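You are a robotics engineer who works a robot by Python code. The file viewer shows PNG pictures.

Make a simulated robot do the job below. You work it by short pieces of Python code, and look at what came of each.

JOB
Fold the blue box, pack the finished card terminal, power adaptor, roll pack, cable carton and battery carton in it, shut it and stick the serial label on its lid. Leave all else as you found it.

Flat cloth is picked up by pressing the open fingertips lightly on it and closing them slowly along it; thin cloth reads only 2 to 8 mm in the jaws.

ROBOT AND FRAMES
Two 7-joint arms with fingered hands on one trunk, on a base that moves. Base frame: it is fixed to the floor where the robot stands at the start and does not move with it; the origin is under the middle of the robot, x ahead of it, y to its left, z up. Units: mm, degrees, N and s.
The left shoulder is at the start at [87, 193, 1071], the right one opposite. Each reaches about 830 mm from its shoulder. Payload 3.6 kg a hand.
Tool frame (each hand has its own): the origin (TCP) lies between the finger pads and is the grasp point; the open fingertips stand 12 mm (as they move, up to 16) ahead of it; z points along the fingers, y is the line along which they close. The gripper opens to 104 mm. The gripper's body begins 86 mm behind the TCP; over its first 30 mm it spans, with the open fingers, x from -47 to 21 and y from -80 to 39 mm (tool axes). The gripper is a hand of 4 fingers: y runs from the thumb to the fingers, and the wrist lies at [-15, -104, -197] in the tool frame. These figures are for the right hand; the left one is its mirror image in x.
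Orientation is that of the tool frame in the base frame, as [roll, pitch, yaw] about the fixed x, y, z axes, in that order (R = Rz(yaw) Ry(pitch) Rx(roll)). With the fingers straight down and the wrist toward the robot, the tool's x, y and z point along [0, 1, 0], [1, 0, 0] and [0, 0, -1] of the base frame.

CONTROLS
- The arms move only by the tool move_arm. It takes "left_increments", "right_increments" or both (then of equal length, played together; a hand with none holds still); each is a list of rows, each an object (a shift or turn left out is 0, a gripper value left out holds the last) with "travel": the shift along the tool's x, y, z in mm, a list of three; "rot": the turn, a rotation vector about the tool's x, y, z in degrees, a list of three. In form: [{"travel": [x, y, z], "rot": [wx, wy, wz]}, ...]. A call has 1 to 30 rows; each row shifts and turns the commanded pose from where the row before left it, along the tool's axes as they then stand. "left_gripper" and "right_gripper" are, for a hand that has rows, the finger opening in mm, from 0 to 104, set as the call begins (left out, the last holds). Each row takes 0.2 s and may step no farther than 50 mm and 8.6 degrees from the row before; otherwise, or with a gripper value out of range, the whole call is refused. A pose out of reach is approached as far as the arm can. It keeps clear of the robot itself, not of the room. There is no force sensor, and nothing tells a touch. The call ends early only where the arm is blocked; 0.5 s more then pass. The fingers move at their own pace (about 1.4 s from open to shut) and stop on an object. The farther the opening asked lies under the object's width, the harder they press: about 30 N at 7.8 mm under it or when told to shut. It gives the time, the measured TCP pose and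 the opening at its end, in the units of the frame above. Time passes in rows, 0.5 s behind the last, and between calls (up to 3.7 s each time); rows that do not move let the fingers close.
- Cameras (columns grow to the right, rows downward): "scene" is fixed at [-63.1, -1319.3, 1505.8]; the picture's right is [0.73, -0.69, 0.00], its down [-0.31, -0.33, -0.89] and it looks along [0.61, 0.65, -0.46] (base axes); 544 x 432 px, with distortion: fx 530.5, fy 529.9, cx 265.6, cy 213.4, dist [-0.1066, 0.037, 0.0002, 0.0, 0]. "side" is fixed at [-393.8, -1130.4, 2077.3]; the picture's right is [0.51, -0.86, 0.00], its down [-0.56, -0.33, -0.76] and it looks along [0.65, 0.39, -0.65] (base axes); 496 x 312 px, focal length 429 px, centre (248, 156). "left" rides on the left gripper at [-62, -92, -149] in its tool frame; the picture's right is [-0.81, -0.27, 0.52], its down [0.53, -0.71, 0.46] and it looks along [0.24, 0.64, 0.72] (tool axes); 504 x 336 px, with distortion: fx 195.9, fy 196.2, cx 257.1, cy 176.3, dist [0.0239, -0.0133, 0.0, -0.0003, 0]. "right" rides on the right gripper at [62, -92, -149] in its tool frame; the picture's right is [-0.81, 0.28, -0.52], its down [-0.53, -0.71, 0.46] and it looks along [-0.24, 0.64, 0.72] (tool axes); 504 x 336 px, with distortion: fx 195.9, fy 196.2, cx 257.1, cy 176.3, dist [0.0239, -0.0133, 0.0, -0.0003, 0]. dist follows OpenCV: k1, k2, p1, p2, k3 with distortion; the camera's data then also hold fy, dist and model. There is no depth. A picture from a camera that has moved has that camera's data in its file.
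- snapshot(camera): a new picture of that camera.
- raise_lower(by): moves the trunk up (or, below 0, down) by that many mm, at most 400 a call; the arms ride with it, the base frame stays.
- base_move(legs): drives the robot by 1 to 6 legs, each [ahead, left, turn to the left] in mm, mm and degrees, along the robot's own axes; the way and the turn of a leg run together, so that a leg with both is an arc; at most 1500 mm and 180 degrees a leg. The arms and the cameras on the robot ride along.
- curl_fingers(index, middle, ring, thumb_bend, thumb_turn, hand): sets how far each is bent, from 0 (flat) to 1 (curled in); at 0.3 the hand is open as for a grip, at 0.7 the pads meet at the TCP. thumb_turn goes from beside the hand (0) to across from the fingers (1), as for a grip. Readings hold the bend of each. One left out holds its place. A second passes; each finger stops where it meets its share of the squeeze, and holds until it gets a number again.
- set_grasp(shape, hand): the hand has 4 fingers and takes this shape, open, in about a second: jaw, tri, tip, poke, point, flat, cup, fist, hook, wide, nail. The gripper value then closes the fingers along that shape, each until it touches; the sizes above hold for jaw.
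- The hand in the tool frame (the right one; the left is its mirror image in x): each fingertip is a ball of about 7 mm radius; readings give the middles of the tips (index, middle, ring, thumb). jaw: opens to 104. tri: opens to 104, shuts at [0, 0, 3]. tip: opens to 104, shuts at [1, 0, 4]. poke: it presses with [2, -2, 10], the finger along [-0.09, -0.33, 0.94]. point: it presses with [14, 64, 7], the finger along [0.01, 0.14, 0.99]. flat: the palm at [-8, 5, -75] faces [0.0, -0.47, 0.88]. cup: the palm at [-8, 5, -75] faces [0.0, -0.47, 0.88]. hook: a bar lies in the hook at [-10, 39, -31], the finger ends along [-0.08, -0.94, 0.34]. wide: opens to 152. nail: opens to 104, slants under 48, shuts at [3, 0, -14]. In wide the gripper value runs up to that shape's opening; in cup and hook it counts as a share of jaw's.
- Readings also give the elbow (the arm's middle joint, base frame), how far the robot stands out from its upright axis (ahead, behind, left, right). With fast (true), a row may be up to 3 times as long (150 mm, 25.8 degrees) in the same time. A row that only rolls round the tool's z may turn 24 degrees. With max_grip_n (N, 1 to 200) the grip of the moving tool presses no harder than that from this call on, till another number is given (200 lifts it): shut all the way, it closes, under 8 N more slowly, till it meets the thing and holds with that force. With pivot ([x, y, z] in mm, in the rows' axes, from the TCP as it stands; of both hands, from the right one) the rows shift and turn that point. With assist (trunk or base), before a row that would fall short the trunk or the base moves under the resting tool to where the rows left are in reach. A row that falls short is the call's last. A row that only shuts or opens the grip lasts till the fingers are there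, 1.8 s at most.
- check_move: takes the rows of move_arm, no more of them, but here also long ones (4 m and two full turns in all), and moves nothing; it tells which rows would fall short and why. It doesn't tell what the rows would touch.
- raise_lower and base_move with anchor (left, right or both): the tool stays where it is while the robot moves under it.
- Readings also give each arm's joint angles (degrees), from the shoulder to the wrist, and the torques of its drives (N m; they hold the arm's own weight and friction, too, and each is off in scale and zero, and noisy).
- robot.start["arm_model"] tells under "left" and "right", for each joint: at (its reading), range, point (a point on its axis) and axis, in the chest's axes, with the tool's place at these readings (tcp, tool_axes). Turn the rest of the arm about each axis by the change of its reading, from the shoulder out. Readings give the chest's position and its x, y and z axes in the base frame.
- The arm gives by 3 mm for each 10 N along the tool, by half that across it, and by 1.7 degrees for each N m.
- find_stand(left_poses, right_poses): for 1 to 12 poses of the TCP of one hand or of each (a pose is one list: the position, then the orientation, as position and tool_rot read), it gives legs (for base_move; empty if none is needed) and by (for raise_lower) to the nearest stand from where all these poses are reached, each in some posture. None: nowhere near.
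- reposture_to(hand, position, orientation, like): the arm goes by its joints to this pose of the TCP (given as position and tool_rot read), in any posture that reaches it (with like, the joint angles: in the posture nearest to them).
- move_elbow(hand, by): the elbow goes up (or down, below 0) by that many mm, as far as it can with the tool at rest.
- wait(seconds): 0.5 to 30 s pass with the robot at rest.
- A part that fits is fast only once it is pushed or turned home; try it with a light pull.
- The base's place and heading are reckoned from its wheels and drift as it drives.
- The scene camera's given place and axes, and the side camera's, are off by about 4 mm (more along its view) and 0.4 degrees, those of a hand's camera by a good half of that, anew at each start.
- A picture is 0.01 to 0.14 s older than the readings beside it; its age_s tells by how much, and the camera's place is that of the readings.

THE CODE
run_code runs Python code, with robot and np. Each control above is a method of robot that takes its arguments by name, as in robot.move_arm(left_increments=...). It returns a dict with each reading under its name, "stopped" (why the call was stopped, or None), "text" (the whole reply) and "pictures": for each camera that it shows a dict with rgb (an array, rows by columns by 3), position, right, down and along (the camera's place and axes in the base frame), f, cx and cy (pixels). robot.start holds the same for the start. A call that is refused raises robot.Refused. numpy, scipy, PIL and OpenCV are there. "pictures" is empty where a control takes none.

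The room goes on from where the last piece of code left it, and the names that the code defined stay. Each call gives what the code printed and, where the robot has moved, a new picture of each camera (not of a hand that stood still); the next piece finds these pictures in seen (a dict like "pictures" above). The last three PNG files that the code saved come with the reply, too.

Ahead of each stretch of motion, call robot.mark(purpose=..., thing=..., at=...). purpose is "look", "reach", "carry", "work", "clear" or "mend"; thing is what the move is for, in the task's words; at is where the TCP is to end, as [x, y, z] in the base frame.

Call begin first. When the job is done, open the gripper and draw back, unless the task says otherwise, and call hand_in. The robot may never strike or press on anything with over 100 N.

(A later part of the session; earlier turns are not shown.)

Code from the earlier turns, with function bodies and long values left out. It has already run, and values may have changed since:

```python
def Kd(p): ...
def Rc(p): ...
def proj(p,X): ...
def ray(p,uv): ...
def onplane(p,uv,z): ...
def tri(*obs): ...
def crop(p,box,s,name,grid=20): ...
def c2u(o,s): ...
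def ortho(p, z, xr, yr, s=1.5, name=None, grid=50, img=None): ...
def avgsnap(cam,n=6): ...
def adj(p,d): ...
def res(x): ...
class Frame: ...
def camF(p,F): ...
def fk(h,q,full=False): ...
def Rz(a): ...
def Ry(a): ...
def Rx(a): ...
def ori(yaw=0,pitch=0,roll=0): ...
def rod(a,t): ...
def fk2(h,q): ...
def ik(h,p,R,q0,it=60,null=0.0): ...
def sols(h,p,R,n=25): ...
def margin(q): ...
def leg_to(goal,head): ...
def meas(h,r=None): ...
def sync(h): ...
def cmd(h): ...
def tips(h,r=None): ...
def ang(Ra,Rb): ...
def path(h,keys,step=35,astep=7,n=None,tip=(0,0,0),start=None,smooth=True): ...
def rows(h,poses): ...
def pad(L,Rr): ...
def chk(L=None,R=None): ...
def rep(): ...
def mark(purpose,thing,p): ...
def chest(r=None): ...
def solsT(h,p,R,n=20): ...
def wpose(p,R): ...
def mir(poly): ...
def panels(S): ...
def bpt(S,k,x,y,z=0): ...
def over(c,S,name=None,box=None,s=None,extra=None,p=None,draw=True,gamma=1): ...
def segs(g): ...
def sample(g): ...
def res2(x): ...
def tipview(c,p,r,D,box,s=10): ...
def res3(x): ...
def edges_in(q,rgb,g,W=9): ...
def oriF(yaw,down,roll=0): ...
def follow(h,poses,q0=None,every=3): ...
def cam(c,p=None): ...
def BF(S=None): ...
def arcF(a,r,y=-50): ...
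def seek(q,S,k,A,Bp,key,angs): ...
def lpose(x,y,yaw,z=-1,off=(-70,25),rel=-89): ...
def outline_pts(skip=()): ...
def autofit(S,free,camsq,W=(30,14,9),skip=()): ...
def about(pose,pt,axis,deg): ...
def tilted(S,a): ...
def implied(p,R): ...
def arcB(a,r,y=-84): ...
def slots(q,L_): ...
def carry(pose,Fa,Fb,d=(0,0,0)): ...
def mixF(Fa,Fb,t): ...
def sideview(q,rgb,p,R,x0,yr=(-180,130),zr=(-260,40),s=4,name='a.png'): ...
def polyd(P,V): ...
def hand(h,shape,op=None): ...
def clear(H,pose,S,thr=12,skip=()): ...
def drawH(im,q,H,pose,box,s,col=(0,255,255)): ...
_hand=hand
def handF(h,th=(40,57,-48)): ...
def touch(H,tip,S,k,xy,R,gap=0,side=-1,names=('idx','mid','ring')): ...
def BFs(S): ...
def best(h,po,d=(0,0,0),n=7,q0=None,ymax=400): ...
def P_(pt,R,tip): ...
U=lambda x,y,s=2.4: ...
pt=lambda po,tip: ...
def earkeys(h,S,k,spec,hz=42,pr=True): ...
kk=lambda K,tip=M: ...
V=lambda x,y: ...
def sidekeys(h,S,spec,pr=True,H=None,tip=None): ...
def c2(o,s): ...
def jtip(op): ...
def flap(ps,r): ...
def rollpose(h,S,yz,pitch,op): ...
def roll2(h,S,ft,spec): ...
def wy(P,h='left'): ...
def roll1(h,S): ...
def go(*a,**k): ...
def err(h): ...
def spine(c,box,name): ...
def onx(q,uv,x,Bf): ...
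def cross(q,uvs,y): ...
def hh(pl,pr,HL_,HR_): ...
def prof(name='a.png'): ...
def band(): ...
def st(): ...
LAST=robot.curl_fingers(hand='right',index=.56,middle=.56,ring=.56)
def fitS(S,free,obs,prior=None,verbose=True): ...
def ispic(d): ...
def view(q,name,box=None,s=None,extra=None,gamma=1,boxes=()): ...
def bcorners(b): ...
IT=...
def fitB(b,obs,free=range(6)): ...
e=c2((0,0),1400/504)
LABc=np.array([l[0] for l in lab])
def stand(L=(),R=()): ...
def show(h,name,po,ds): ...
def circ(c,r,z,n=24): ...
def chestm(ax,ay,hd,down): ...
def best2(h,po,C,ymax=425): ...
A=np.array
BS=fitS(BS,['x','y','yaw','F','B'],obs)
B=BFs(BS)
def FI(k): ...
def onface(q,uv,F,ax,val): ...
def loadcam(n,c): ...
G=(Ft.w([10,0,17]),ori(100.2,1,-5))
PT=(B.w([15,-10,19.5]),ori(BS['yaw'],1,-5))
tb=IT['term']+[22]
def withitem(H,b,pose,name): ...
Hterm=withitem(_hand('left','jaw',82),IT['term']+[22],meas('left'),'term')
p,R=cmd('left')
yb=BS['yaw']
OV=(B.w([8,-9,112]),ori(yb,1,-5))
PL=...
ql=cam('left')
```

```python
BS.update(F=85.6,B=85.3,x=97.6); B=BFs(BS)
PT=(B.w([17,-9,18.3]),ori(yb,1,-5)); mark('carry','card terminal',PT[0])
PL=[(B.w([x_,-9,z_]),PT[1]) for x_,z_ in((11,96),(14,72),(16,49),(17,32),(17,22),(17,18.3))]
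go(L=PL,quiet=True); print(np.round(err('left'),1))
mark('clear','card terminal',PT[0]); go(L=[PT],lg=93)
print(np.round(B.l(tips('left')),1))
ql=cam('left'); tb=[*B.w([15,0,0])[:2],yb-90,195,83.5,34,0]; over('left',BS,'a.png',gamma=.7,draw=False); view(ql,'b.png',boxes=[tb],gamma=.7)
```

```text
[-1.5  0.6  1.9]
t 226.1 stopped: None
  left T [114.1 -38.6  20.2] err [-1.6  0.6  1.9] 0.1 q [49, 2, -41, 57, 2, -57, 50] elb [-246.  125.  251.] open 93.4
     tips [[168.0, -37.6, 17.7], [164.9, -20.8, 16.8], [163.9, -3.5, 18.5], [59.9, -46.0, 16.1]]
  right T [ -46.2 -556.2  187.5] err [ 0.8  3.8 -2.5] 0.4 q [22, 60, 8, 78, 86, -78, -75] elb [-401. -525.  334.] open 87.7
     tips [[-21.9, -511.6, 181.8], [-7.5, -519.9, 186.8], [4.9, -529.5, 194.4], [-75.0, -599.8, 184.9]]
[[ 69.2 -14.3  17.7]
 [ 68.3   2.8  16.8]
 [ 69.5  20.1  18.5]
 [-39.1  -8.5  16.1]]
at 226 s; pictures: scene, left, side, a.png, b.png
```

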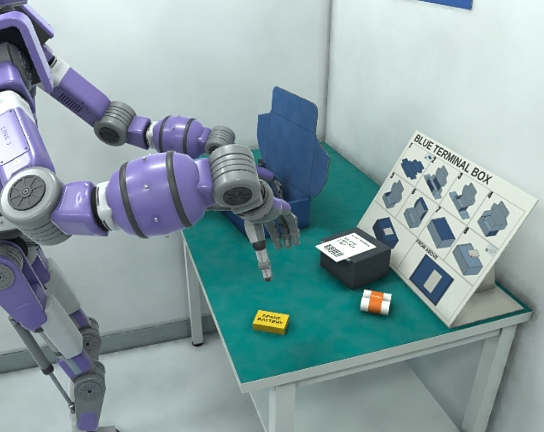

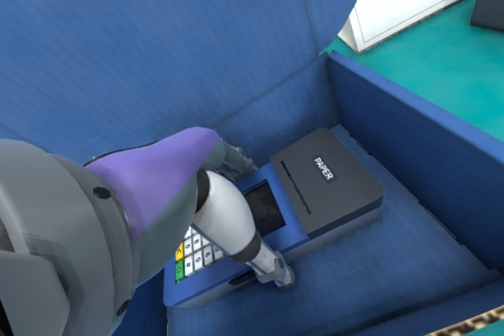

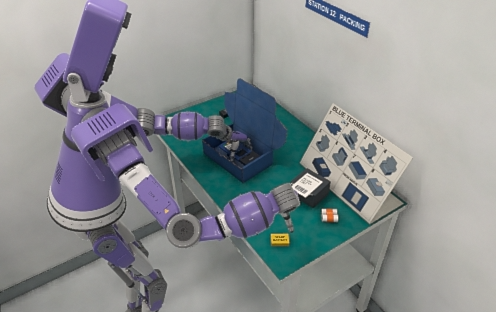

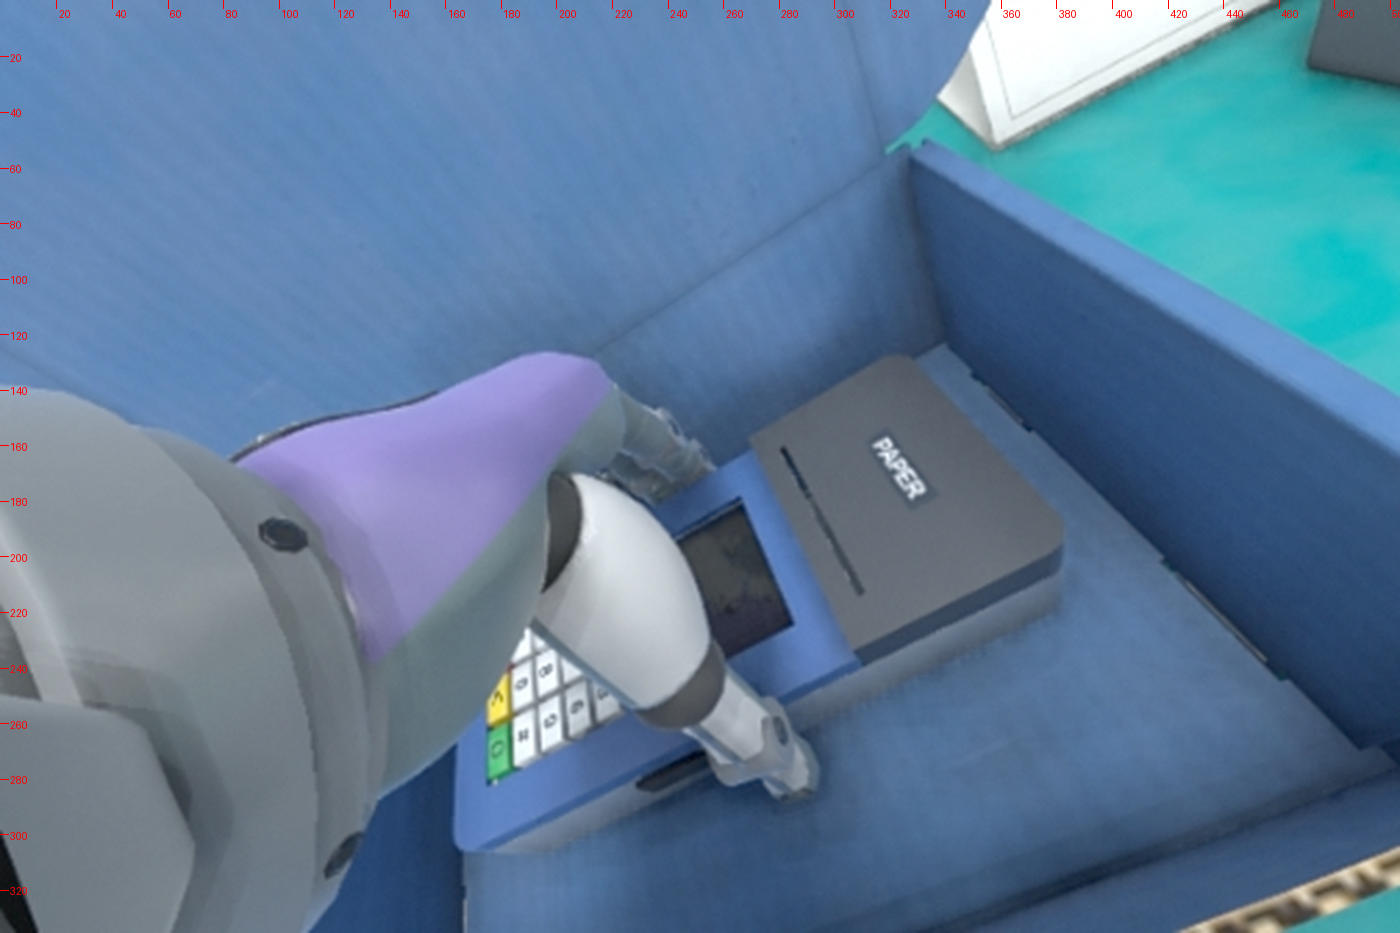

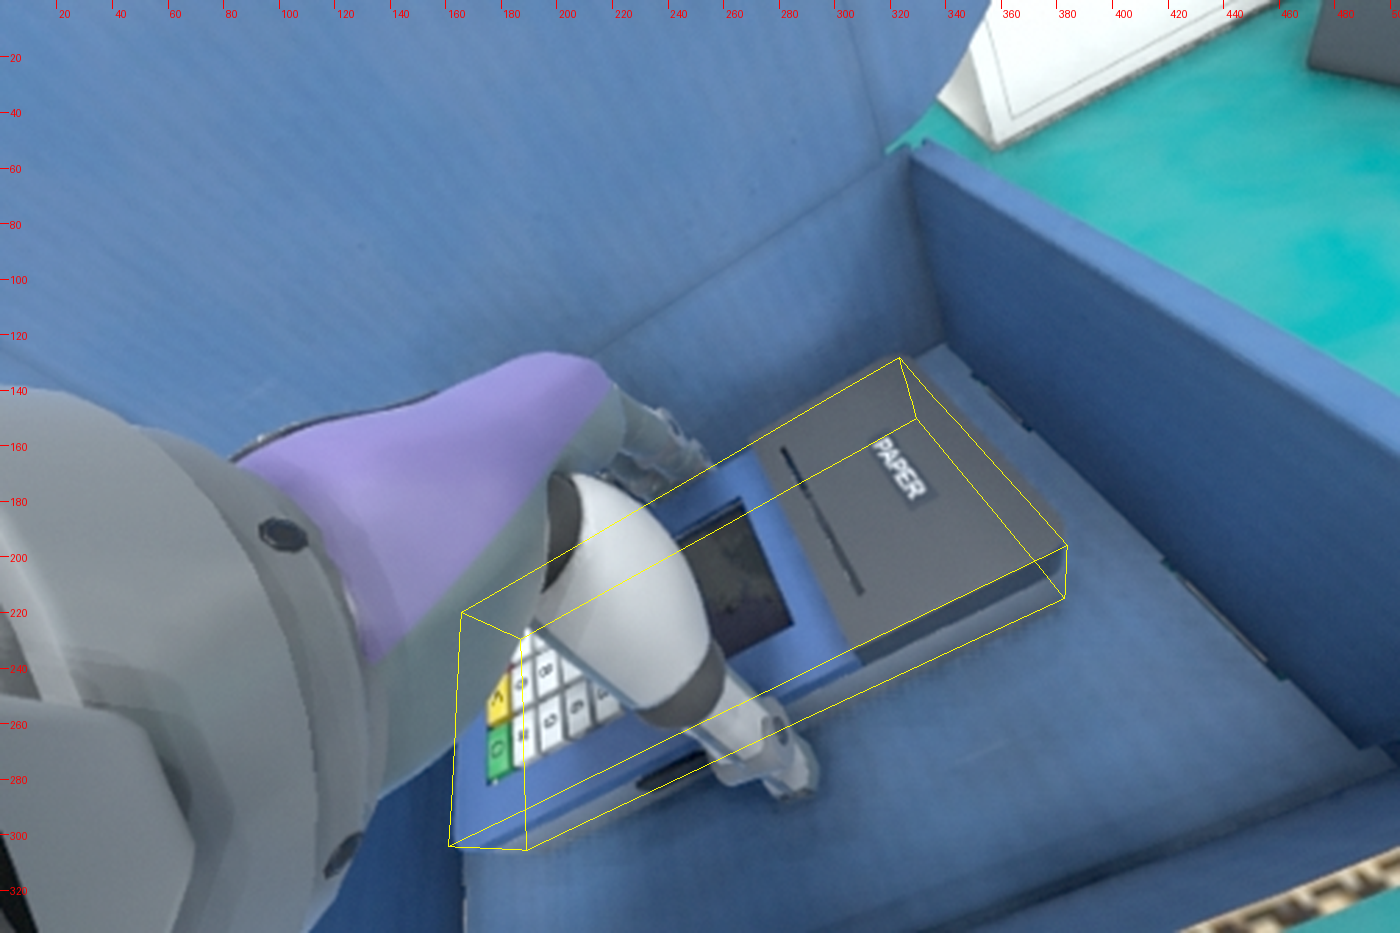

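```python
TH=A(LAST['left_fingertips'][3]); Rp=ori(yb,22,0)
K=path('left',[(B.w([-38,-3,19]),Rp)],tip=TH,astep=6)
for po in K: print(np.round(B.l(po[0])),clear(_hand('left','jaw',93),po,BS,14,skip=('base','eFL','eFR','eBL','eBR')))
mark('work','card terminal',K[-1][0]+[30,4,0])
go(L=K,quiet=True)
LAST=robot.curl_fingers(hand='left',index=.52,middle=.52,ring=.52); print(np.round(B.l(tips('left')),1))
TH=A(LAST['left_fingertips'][3]); t0=B.l(tips('left')[3]); dx=-7.5-t0[0]; print(dx)
p,R=cmd('left'); go(L=[(p+B.R@A([dx*f,0,0]),R) for f in(.25,.55,.82,1)])
print(np.round(B.l(tips('left')),1))
over('left',BS,'a.png',gamma=.7)
```

```text
[16. -7. 24.] ['idx-B 10@112,-13', 'mid-B 10@111,4', 'ring-B 10@110,21', 'thumb-table 10']
[15. -6. 31.] ['idx-B 13@123,-12', 'mid-B 13@122,5', 'ring-B 13@121,22', 'thumb-table 11']
[14. -4. 37.] ['thumb-table 12']
[12. -3. 42.] ['thumb-table 14']
[[ 48.9  -9.4  54. ]
 [ 39.4   7.1  52.2]
 [ 38.3  24.3  55.9]
 [-39.7  -4.1  21.2]]
32.17887067900503
t 229.9 stopped: None
  left T [138.8 -28.3  44.7] err [-2.5  1.5  2.3] 0.5 q [44, 4, -46, 62, -25, -50, 67] elb [-264.  131.  234.] open 78.5
     tips [[176.4, -30.1, 52.8], [166.7, -13.5, 52.2], [163.4, 3.4, 56.0], [88.8, -35.7, 22.4]]
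  right T [ -46.3 -556.3  187.8] err [ 0.7  3.7 -2.2] 0.3 q [22, 60, 8, 78, 86, -78, -75] elb [-401. -525.  334.] open 87.7
     tips [[-22.0, -511.6, 182.1], [-7.6, -519.9, 187.1], [4.8, -529.6, 194.8], [-75.1, -599.9, 185.2]]
[[78.4 -7.9 52.8]
 [71.   9.8 52.2]
 [69.9 27.  56. ]
 [-9.1 -2.  22.4]]
at 230 s; pictures: scene, left, side, a.png
```

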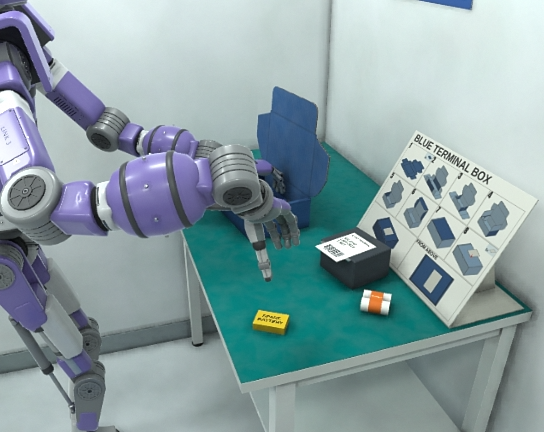

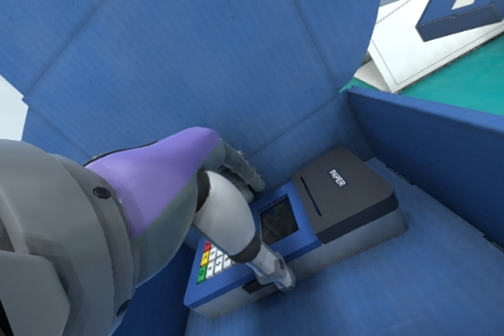

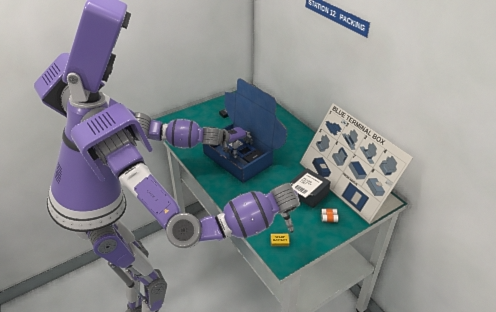

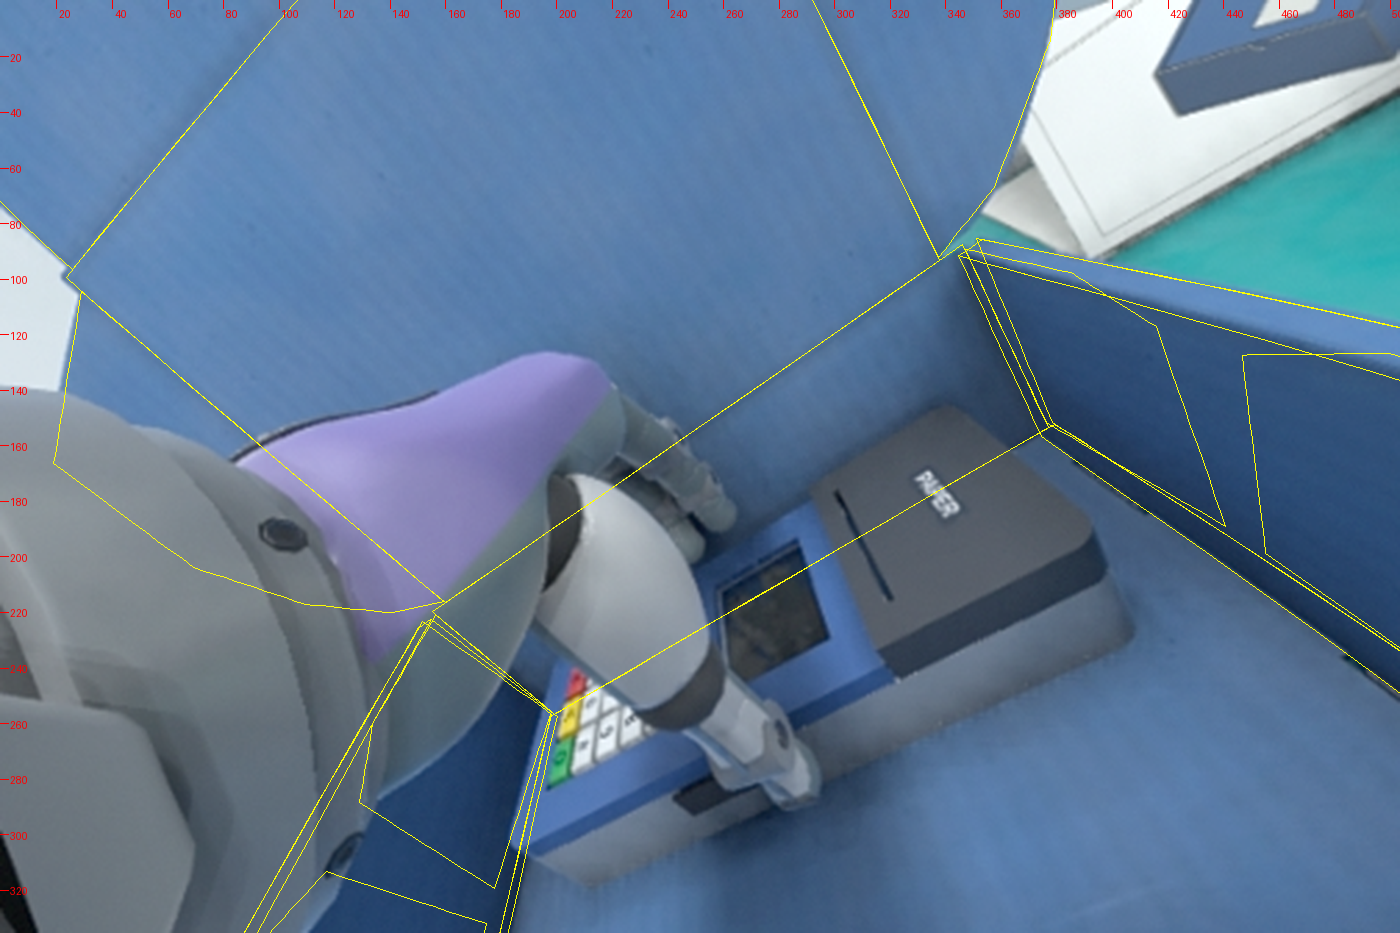

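```python
ql=cam('left'); print([np.round(B.l(onplane(ql,e(*u),0)[0]),1) for u in((600,885),(1120,650),(1135,630))])
p,R=cmd('left')
HOV=(A([55,262,200]),ori(3,0,-6))
PL=path('left',[(p+B.R@A([-14,0,22]),R),(B.w([8,15,125]),ori(yb,14,-2)),(A([68,130,180]),ori(5,6,-4)),HOV],step=40)
for i,po in enumerate(PL): print(i,np.round(po[0]),clear(_hand('left','jaw',84),po,BS,15,skip=('base',)))
for t in np.linspace(0,1,5): print(t,clear(_hand('left','jaw',84),(HOV[0]+t*A([167,35,0]),HOV[1]),BS,40))
for z_ in(115,60,12): print(z_,clear(_hand('left','jaw',84),(A([240,284,z_]),HOV[1]),BS,40))
print(np.round(HOV[1][:,2],2)); chk(L=PL)
```

```text
[array([-4.6, 85.6,  0. ]), array([ -6.4, -92.6,   0. ]), array([ -3.2, -98.8,   0. ])]
0 [124. -31.  73.] ['idx-B 12@172,-8', 'mid-B 12@172,9', 'ring-B 12@171,26', 'idx-lid 12@172,-8', 'mid-lid 12@172,9', 'ring-lid 12@171,26']
1 [110. -24. 108.] []
2 [100. -11. 132.] []
3 [ 91.  13. 147.] []
4 [ 82.  48. 160.] []
5 [ 75.  86. 170.] []
6 [ 69. 123. 179.] []
7 [ 64. 157. 186.] []
8 [ 60. 191. 192.] []
9 [ 57. 226. 197.] []
10 [ 55. 262. 200.] []
0.0 []
0.25 []
0.5 []
0.75 []
1.0 []
115 []
60 []
12 ['cam-dL 39@260,254', 'ring-table -1']
[ 0.  -0.1 -1. ]
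check: every row is in reach
at 230 s; pictures: scene, side
```

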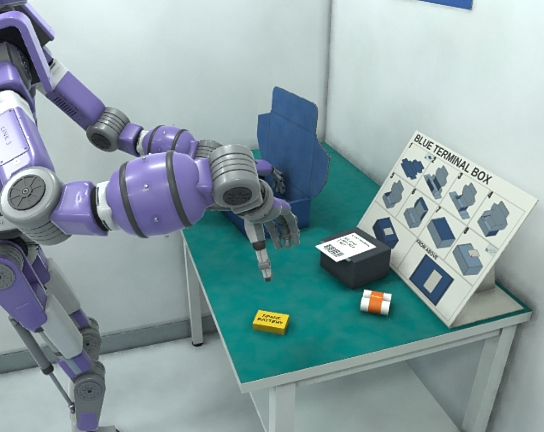

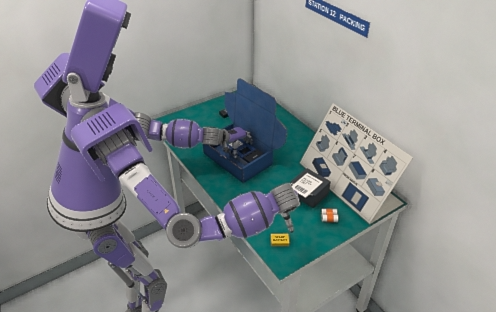

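```python
PL=path('left',[(p+B.R@A([-20,0,16]),R),(B.w([4,15,125]),ori(yb,14,-2)),(A([68,130,180]),ori(5,6,-4)),HOV],step=40)
mark('reach','power adaptor',[246,284,13])
go(L=PL,lg=84)
REG={c:cam(c) for c in('left','right','scene','side')}
view(REG['left'],'a.png',boxes=[IT['adap'],IT['cable']],gamma=.8); over('side',BS,'b.png',box=(170,65,310,200))
```

```text
t 232.6 stopped: None
  left T [ 55.  265.3 196.2] err [-0.   3.3 -3.8] 0.4 q [40, 46, -15, 95, 46, -75, 20] elb [-321.  348.  299.] open 83.3
     tips [[105.3, 261.2, 194.0], [103.3, 278.4, 190.1], [103.2, 295.5, 193.2], [5.1, 261.7, 193.4]]
  right T [ -46.1 -556.2  187.7] err [ 0.9  3.8 -2.3] 0.4 q [22, 60, 8, 78, 86, -78, -75] elb [-403. -523.  336.] open 87.7
     tips [[-21.8, -511.5, 182.0], [-7.4, -519.8, 187.0], [5.0, -529.5, 194.6], [-74.9, -599.8, 185.1]]
at 233 s; pictures: scene, left, side, a.png, b.png
```

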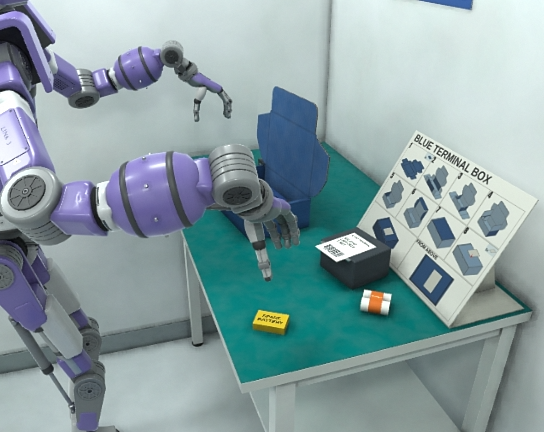

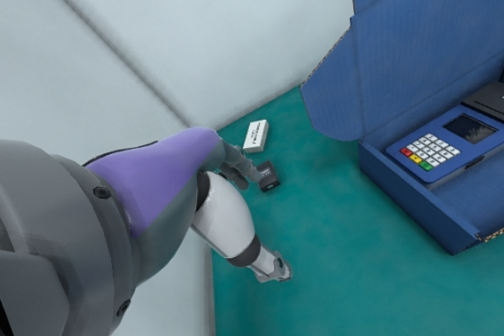

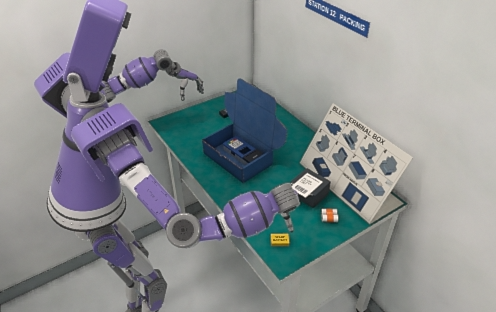

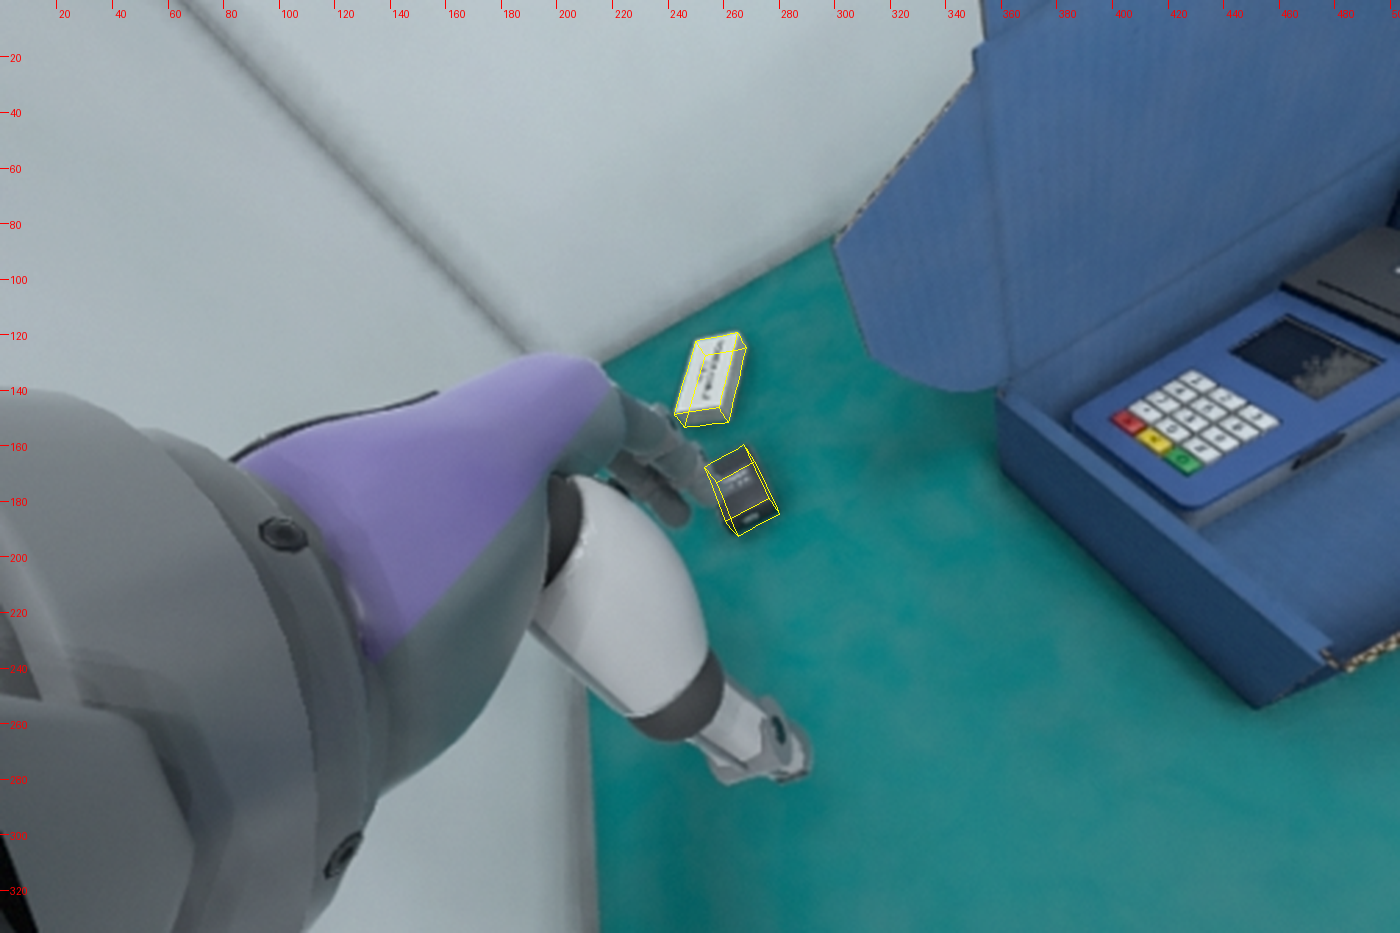

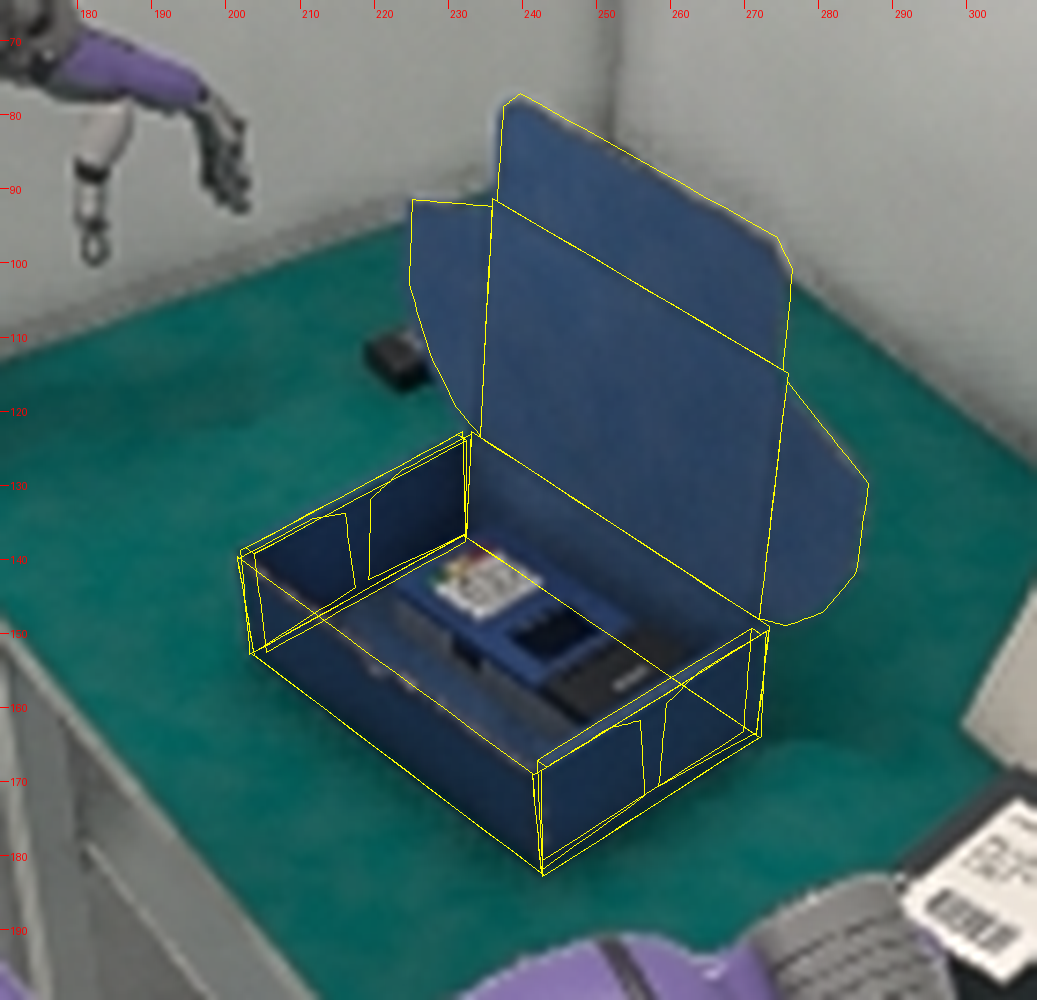

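```python
mark('reach','power adaptor',[246,284,13])
LAST=robot.base_move(legs=[[167,35,0]]); print(LAST['stopped'],LAST['robot x, y, heading'],LAST['stands out'])
if not LAST['stopped']:
    LAST=robot.raise_lower(by=-85); print(LAST['stopped'],LAST['stands out'])
sync('left'); sync('right'); rep(); print(chest())
ql=cam('left'); qr=cam('right')
view(ql,'a.png',boxes=[IT['adap'],IT['cable']],gamma=.8); view(qr,'b.png',boxes=[IT['batt'],IT['roll']],extra=list(zip(LABc,np.roll(LABc,1,0))),gamma=.8)
```

```text
None [468.8, -183.7, -24.0] [600.0, 260.0, 484.0, 626.0]
None [601.0, 260.0, 504.0, 627.0]
t 236.2 stopped: None
  left T [228.7 302.4 110.7] err [0. 0. 0.] 0.0 q [45, 50, -8, 107, 47, -78, 24] elb [-139.  402.  207.] open 83.3
     tips [[279.1, 298.6, 108.3], [276.9, 315.8, 104.5], [276.8, 332.9, 107.7], [178.9, 298.7, 108.0]]
  right T [ 129.5 -518.2  105. ] err [0. 0. 0.] 0.0 q [20, 60, 24, 89, 88, -79, -73] elb [-226. -493.  239.] open 87.7
     tips [[153.7, -473.5, 99.5], [168.1, -481.8, 104.5], [180.5, -491.4, 112.2], [100.8, -561.9, 102.3]]
(array([-257.7,  -25.8,  394.9]), array([[ 0.9,  0. ,  0.4],
       [-0. ,  1. , -0. ],
       [-0.4,  0. ,  0.9]]))
at 236 s; pictures: scene, right, left, side, a.png, b.png
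```

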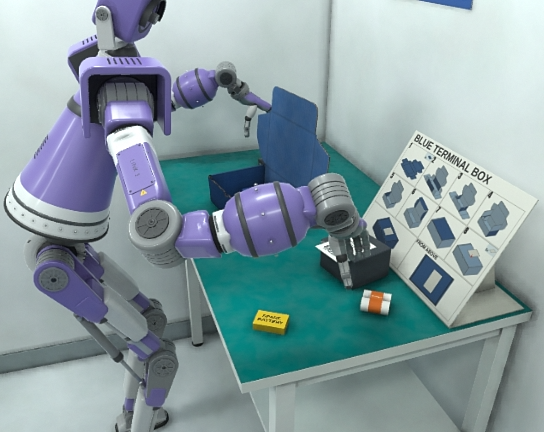

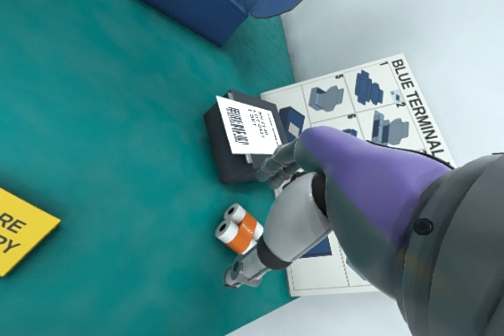

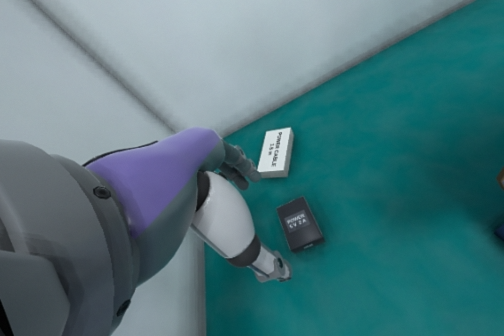

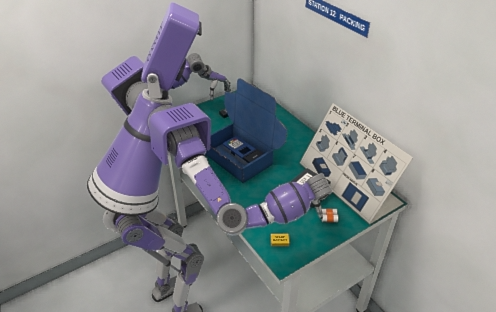

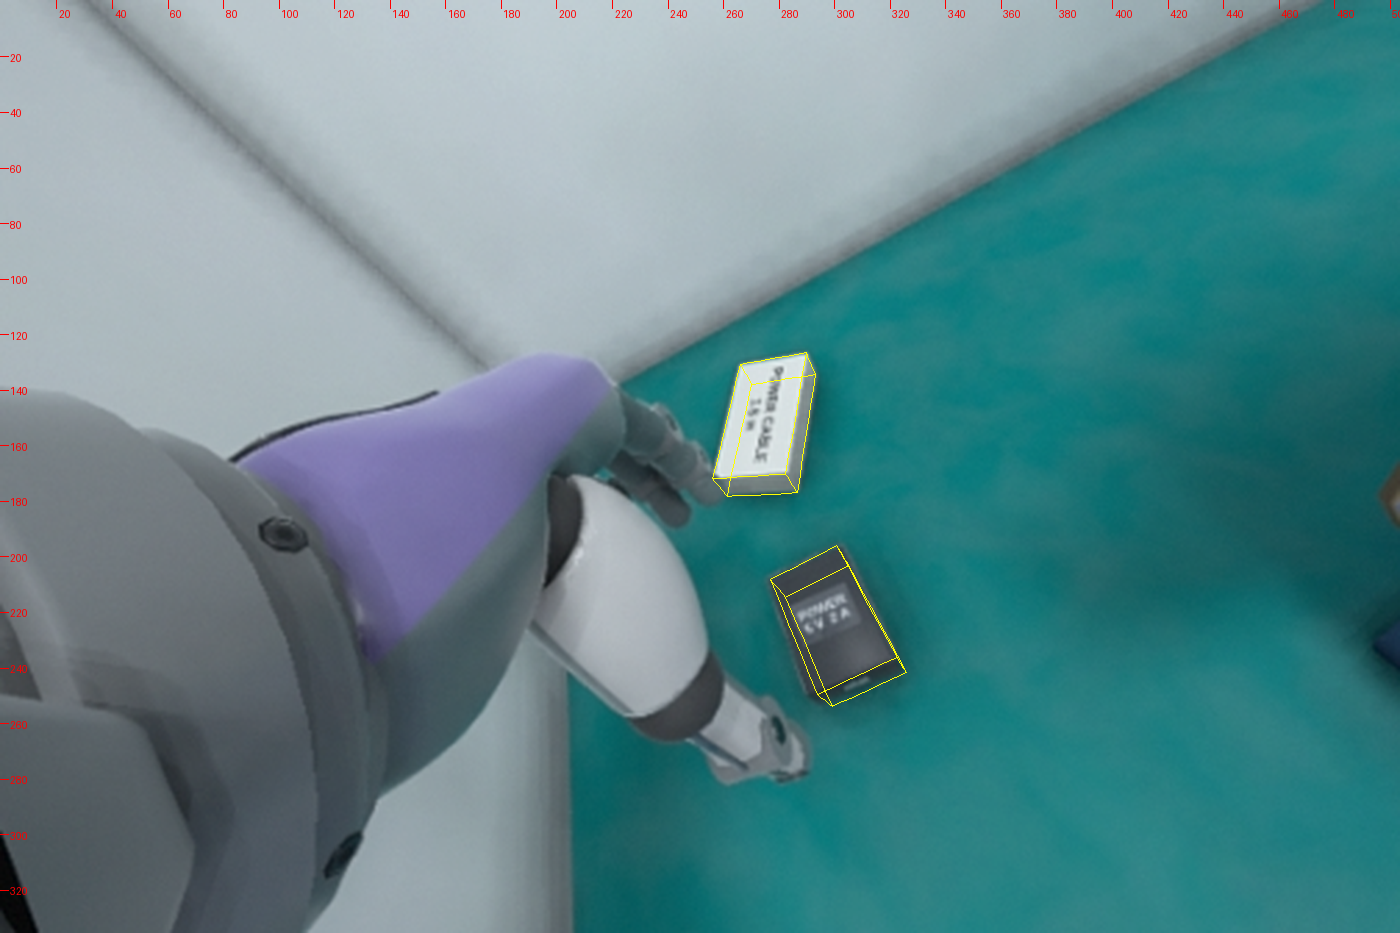

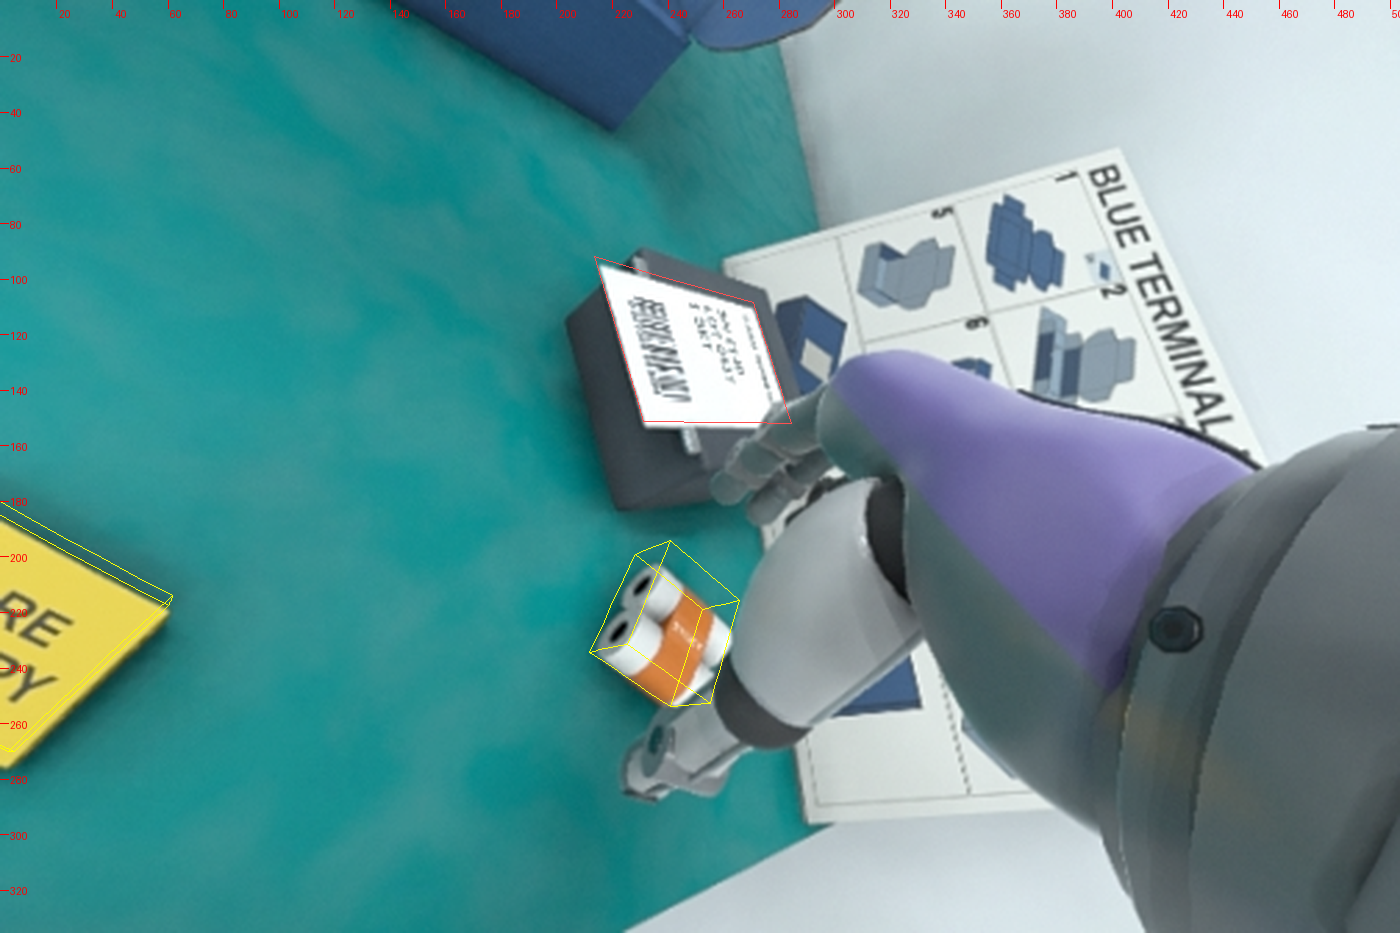

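```python
IT['adap']=fitB(IT['adap'],[(ql,4,e(770,581)),(ql,7,e(837,548)),(ql,6,e(898,657)),(ql,5,e(812,697)),(ql,2,e(903,672)),(ql,1,e(828,708))],free=[0,1,2,3,4])
Fa=FI('adap'); ya=IT['adap'][2]
G=(Fa.w([0,-9,15]),ori(ya,0,-3))
PL=path('left',[(Fa.w([-3,-6,55]),G[1]),G],step=25)
for po in PL: print(np.round(po[0]),clear(_hand('left','jaw',84),po,BS,30))
q=follow('left',PL,every=1); chk(L=PL)
Had=withitem(_hand('left','jaw',62),IT['adap'],G,'adap')
yp=yb-90; PP=(B.w([-46,58,17.3]),ori(yp,0,-3))
PC=path('left',[(G[0]+[-8,0,45],G[1]),(A([150,262,112]),ori(-15,0,-3)),(A([75,170,122]),ori(-48,0,-3)),(B.w([-48,72,112]),ori(yp+2,0,-3)),(B.w([-46,58,70]),PP[1]),PP],start=G,step=36,astep=7)
for po in PC: print(np.round(po[0]),clear(Had,po,BS,22,skip=('base','eFL','eFR','eBL','eBR','SL','SR')))
q=follow('left',PC,q0=q,every=2)
```

```text
[245.9, 284.7, 2.5, 61.1, 40.2, 25.1] res [-0.7, 0.4, 0.3, -0.3, -0.9, 0.3, 0.3, -0.6, 0.8, 0.4, 0.0, -0.2]
[235. 292.  93.] []
[240. 283.  75.] []
[243. 279.  56.] ['cam-dL 27@300,241']
[245. 277.  36.] ['cam-dL 24@281,238', 'ring-table 24']
[246. 276.  15.] ['cam-dL 22@260,237', 'ring-table 3']
    0 [235. 292.  93.] [45, 48, -12, 106, 44, -76, 25] [-135.  395.  198.] 
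    1 [240. 283.  75.] [45, 46, -14, 104, 40, -74, 25] [-132.  388.  191.] 
    2 [243. 279.  56.] [45, 45, -16, 103, 38, -72, 25] [-132.  382.  185.] 
    3 [245. 277.  36.] [44, 44, -17, 100, 36, -69, 25] [-134.  377.  180.] 
    4 [246. 276.  15.] [43, 43, -18, 98, 35, -66, 24] [-136.  373.  174.] 
check: every row is in reach
[242. 276.  49.] []
[229. 275.  73.] []
[199. 272.  93.] []
[165. 266. 108.] []
[142. 259. 113.] []
[125. 247. 116.] []
[109. 230. 119.] []
[ 95. 210. 121.] []
[ 83. 188. 122.] ['ring-dL 21@237,203']
[ 74. 167. 122.] []
[ 64. 140. 122.] []
[ 55. 110. 121.] ['adap-pL 21@8,221', 'adap-IL 22@-27,199']
[ 48.  79. 119.] ['adap-pL 19@-7,220', 'adap-IL 20@-48,201']
[ 43.  52. 116.] ['thumb-pL 20@-49,218', 'adap-pL 16@-19,222', 'thumb-IL 21@-49,192', 'adap-IL 17@-26,204']
[ 41.  33. 112.] ['thumb-pL 20@-50,236', 'thumb-IL 20@-50,196']
[44. 20. 84.] ['thumb-pL 17@-47,248', 'thumb-IL 16@-47,216']
[44. 19. 50.] ['thumb-pL 14@-44,248', 'thumb-IL 14@-44,219']
[44. 19. 17.] ['thumb-pL 12@-43,248', 'thumb-IL 10@-43,228', 'adap-table 2']
    0 [242. 276.  49.] [45, 45, -17, 103, 37, -71, 26] [-134.  382.  185.] 
    2 [199. 272.  93.] [40, 54, -12, 114, 49, -73, 23] [-160.  416.  214.] 
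    4 [142. 259. 113.] [28, 64, -4, 124, 60, -68, 17] [-200.  446.  249.] 
    6 [109. 230. 119.] [23, 68, -2, 129, 68, -65, 9] [-211.  455.  266.] 
    8 [ 83. 188. 122.] [28, 67, -8, 133, 73, -66, 2] [-201.  452.  264.] 
    10 [ 64. 140. 122.] [38, 62, -18, 135, 74, -71, -4] [-173.  437.  242.] 
    12 [ 48.  79. 119.] [49, 52, -31, 136, 72, -77, -7] [-129.  402.  211.] 
    14 [ 41.  33. 112.] [57, 43, -40, 132, 73, -81, -14] [-92. 367. 196.] 
    16 [44. 19. 50.] [52, 41, -46, 125, 67, -74, -21] [-104.  357.  177.] 
    17 [44. 19. 17.] [50, 41, -48, 122, 65, -70, -25] [-114.  356.  170.]
at 236 s; pictures: scene, side
```

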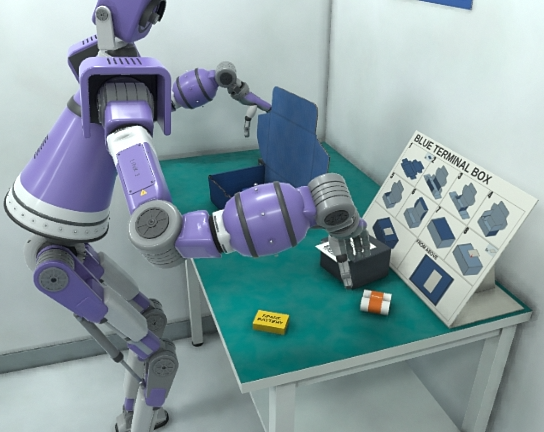

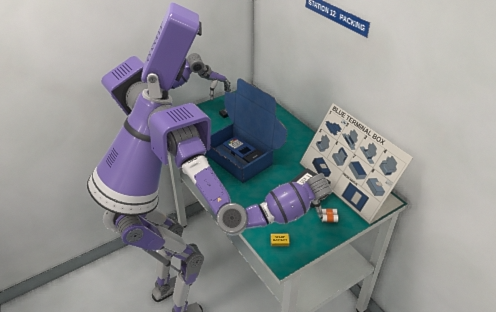

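```python
def swivel(h,po,q,dz,C=None):
    pc,Rch=C or chest(); q=np.array(q,float); el=lambda q: Rch@fk2(h,q)[2][3]+pc; z0=el(q)[2]
    for _ in range(400):
        p_,R_,pts,ax=fk2(h,q); J=np.r_[np.cross(ax,p_-pts).T/300,ax.T]; n=np.linalg.svd(J)[2][-1]
        s=np.sign((el(q+n*.5)[2]-el(q)[2])*dz); q2,e_=ik(h,Rch.T@(po[0]-pc),Rch.T@po[1],q+s*n*.7)
        if (el(q2)[2]-el(q)[2])*dz<=0 or margin(q2)<3: break
        q=q2
        if abs(el(q)[2]-z0)>=abs(dz): break
    return q,np.round(el(q))
q0=LAST['left_joint angles']
for dz in(-20,-35,-50): q_,el=swivel('left',meas('left'),q0,dz); print(dz,np.round(q_),el)
PC=path('left',[(G[0]+[-8,0,45],G[1]),(A([165,258,105]),ori(3,8,-3)),(A([100,165,120]),ori(-10,10,-3)),(A([65,70,120]),ori(-45,6,-3)),(B.w([-46,58,100]),ori(yp,0,-3)),(B.w([-46,58,60]),PP[1]),PP],start=G,step=36,astep=7)
for po in PC: print(np.round(po[0]),clear(Had,po,BS,18,skip=('base','eFL','eFR','eBL','eBR','SL','SR')))
for dz in(-1,-30):
    q_,el=swivel('left',meas('left'),q0,dz); print(dz)
    q=follow('left',PL,q0=q_,every=9); q=follow('left',PC,q0=q,every=2)
```

```text
-20 [ 44.  45.  -3. 107.  44. -82.  20.] [-135.  384.  186.]
-35 [ 44.  40.   1. 107.  41. -85.  16.] [-130.  365.  169.]
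-50 [ 44.  34.   5. 107.  37. -89.  12.] [-124.  345.  155.]
[242. 276.  49.] []
[229. 275.  73.] []
[199. 269.  92.] []
[168. 259. 104.] []
[146. 243. 111.] []
[125. 213. 116.] []
[108. 182. 119.] ['idx-dL 11@244,195', 'mid-dL 15@244,213']
[ 97. 159. 120.] ['ring-dL 17@243,205']
[ 89. 138. 120.] []
[ 82. 120. 120.] []
[ 76. 102. 120.] []
[ 71.  87. 120.] ['adap-pL 16@-39,213']
[ 66.  74. 120.] ['adap-pL 17@-41,220', 'adap-IL 18@-44,203']
[ 62.  62. 120.] ['adap-pL 17@-36,222']
[ 57.  51. 119.] ['adap-pL 17@-20,221', 'adap-IL 18@-23,203']
[ 53.  40. 117.] ['adap-pL 18@-18,231']
[ 49.  30. 113.] []
[ 46.  23. 109.] []
[ 45.  19. 103.] []
[44. 19. 86.] []
[44. 19. 50.] ['thumb-pL 14@-44,248', 'thumb-IL 13@-44,219']
[44. 19. 17.] ['thumb-pL 12@-43,248', 'thumb-IL 10@-43,228', 'adap-table 2']
-1
    0 [235. 292.  93.] [45, 48, -11, 106, 43, -76, 25] [-135.  393.  197.] 
    4 [246. 276.  15.] [43, 43, -18, 98, 35, -66, 24] [-136.  372.  173.] 
    0 [242. 276.  49.] [45, 45, -17, 103, 37, -71, 26] [-134.  381.  184.] 
    2 [199. 269.  92.] [35, 52, -10, 119, 37, -73, 34] [-173.  408.  198.] 
    4 [146. 243. 111.] [22, 56, -3, 134, 34, -71, 41] [-216.  425.  211.] 
    6 [108. 182. 119.] [22, 55, -9, 144, 30, -75, 43] [-216.  420.  203.] ERR 0.007
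    8 [ 89. 138. 120.] [27, 55, -16, 144, 33, -74, 38] [-202.  416.  201.] ERR 0.082
    10 [ 76. 102. 120.] [34, 54, -23, 144, 41, -73, 30] [-179.  412.  200.] ERR 0.056
    12 [ 66.  74. 120.] [41, 52, -29, 143, 49, -72, 20] [-155.  405.  201.] 
    14 [ 57.  51. 119.] [48, 50, -35, 140, 57, -73, 10] [-129.  394.  201.] 
    16 [ 49.  30. 113.] [55, 46, -41, 136, 64, -75, 0] [-103.  379.  200.] 
    18 [ 45.  19. 103.] [60, 44, -46, 131, 72, -76, -12] [-83. 366. 202.] 
    20 [44. 19. 50.] [55, 44, -50, 125, 68, -71, -20] [-97. 365. 189.] 
    21 [44. 19. 17.] [53, 43, -52, 122, 66, -67, -24] [-107.  363.  181.] 
-30
    0 [235. 292.  93.] [44, 40, -4, 106, 39, -82, 18] [-131.  367.  171.] 
    4 [246. 276.  15.] [41, 37, -11, 98, 32, -70, 18] [-138.  348.  152.] 
    0 [242. 276.  49.] [42, 39, -10, 103, 34, -75, 20] [-134.  357.  161.] 
    2 [199. 269.  92.] [34, 44, -4, 119, 34, -78, 27] [-173.  380.  167.] 
    4 [146. 243. 111.] [22, 46, 2, 134, 33, -77, 32] [-219.  393.  171.] 
    6 [108. 182. 119.] [21, 46, -4, 144, 30, -80, 34] [-223.  389.  166.] ERR 0.007
    8 [ 89. 138. 120.] [24, 47, -10, 144, 33, -79, 31] [-211.  390.  169.] ERR 0.080
    10 [ 76. 102. 120.] [30, 48, -17, 144, 41, -78, 24] [-188.  391.  174.] ERR 0.055
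    12 [ 66.  74. 120.] [37, 47, -24, 143, 49, -76, 16] [-162.  388.  178.] 
    14 [ 57.  51. 119.] [45, 46, -30, 140, 57, -77, 8] [-135.  381.  183.] 
    16 [ 49.  30. 113.] [51, 44, -37, 136, 64, -78, -2] [-109.  369.  185.] 
    18 [ 45.  19. 103.] [57, 41, -42, 131, 71, -79, -13] [-88. 358. 190.] 
    20 [44. 19. 50.] [53, 42, -47, 125, 68, -74, -21] [-103.  358.  179.] 
    21 [44. 19. 17.] [50, 42, -49, 122, 65, -70, -25] [-113.  357.  171.]
at 236 s; pictures: none, as the robot has not moved
```

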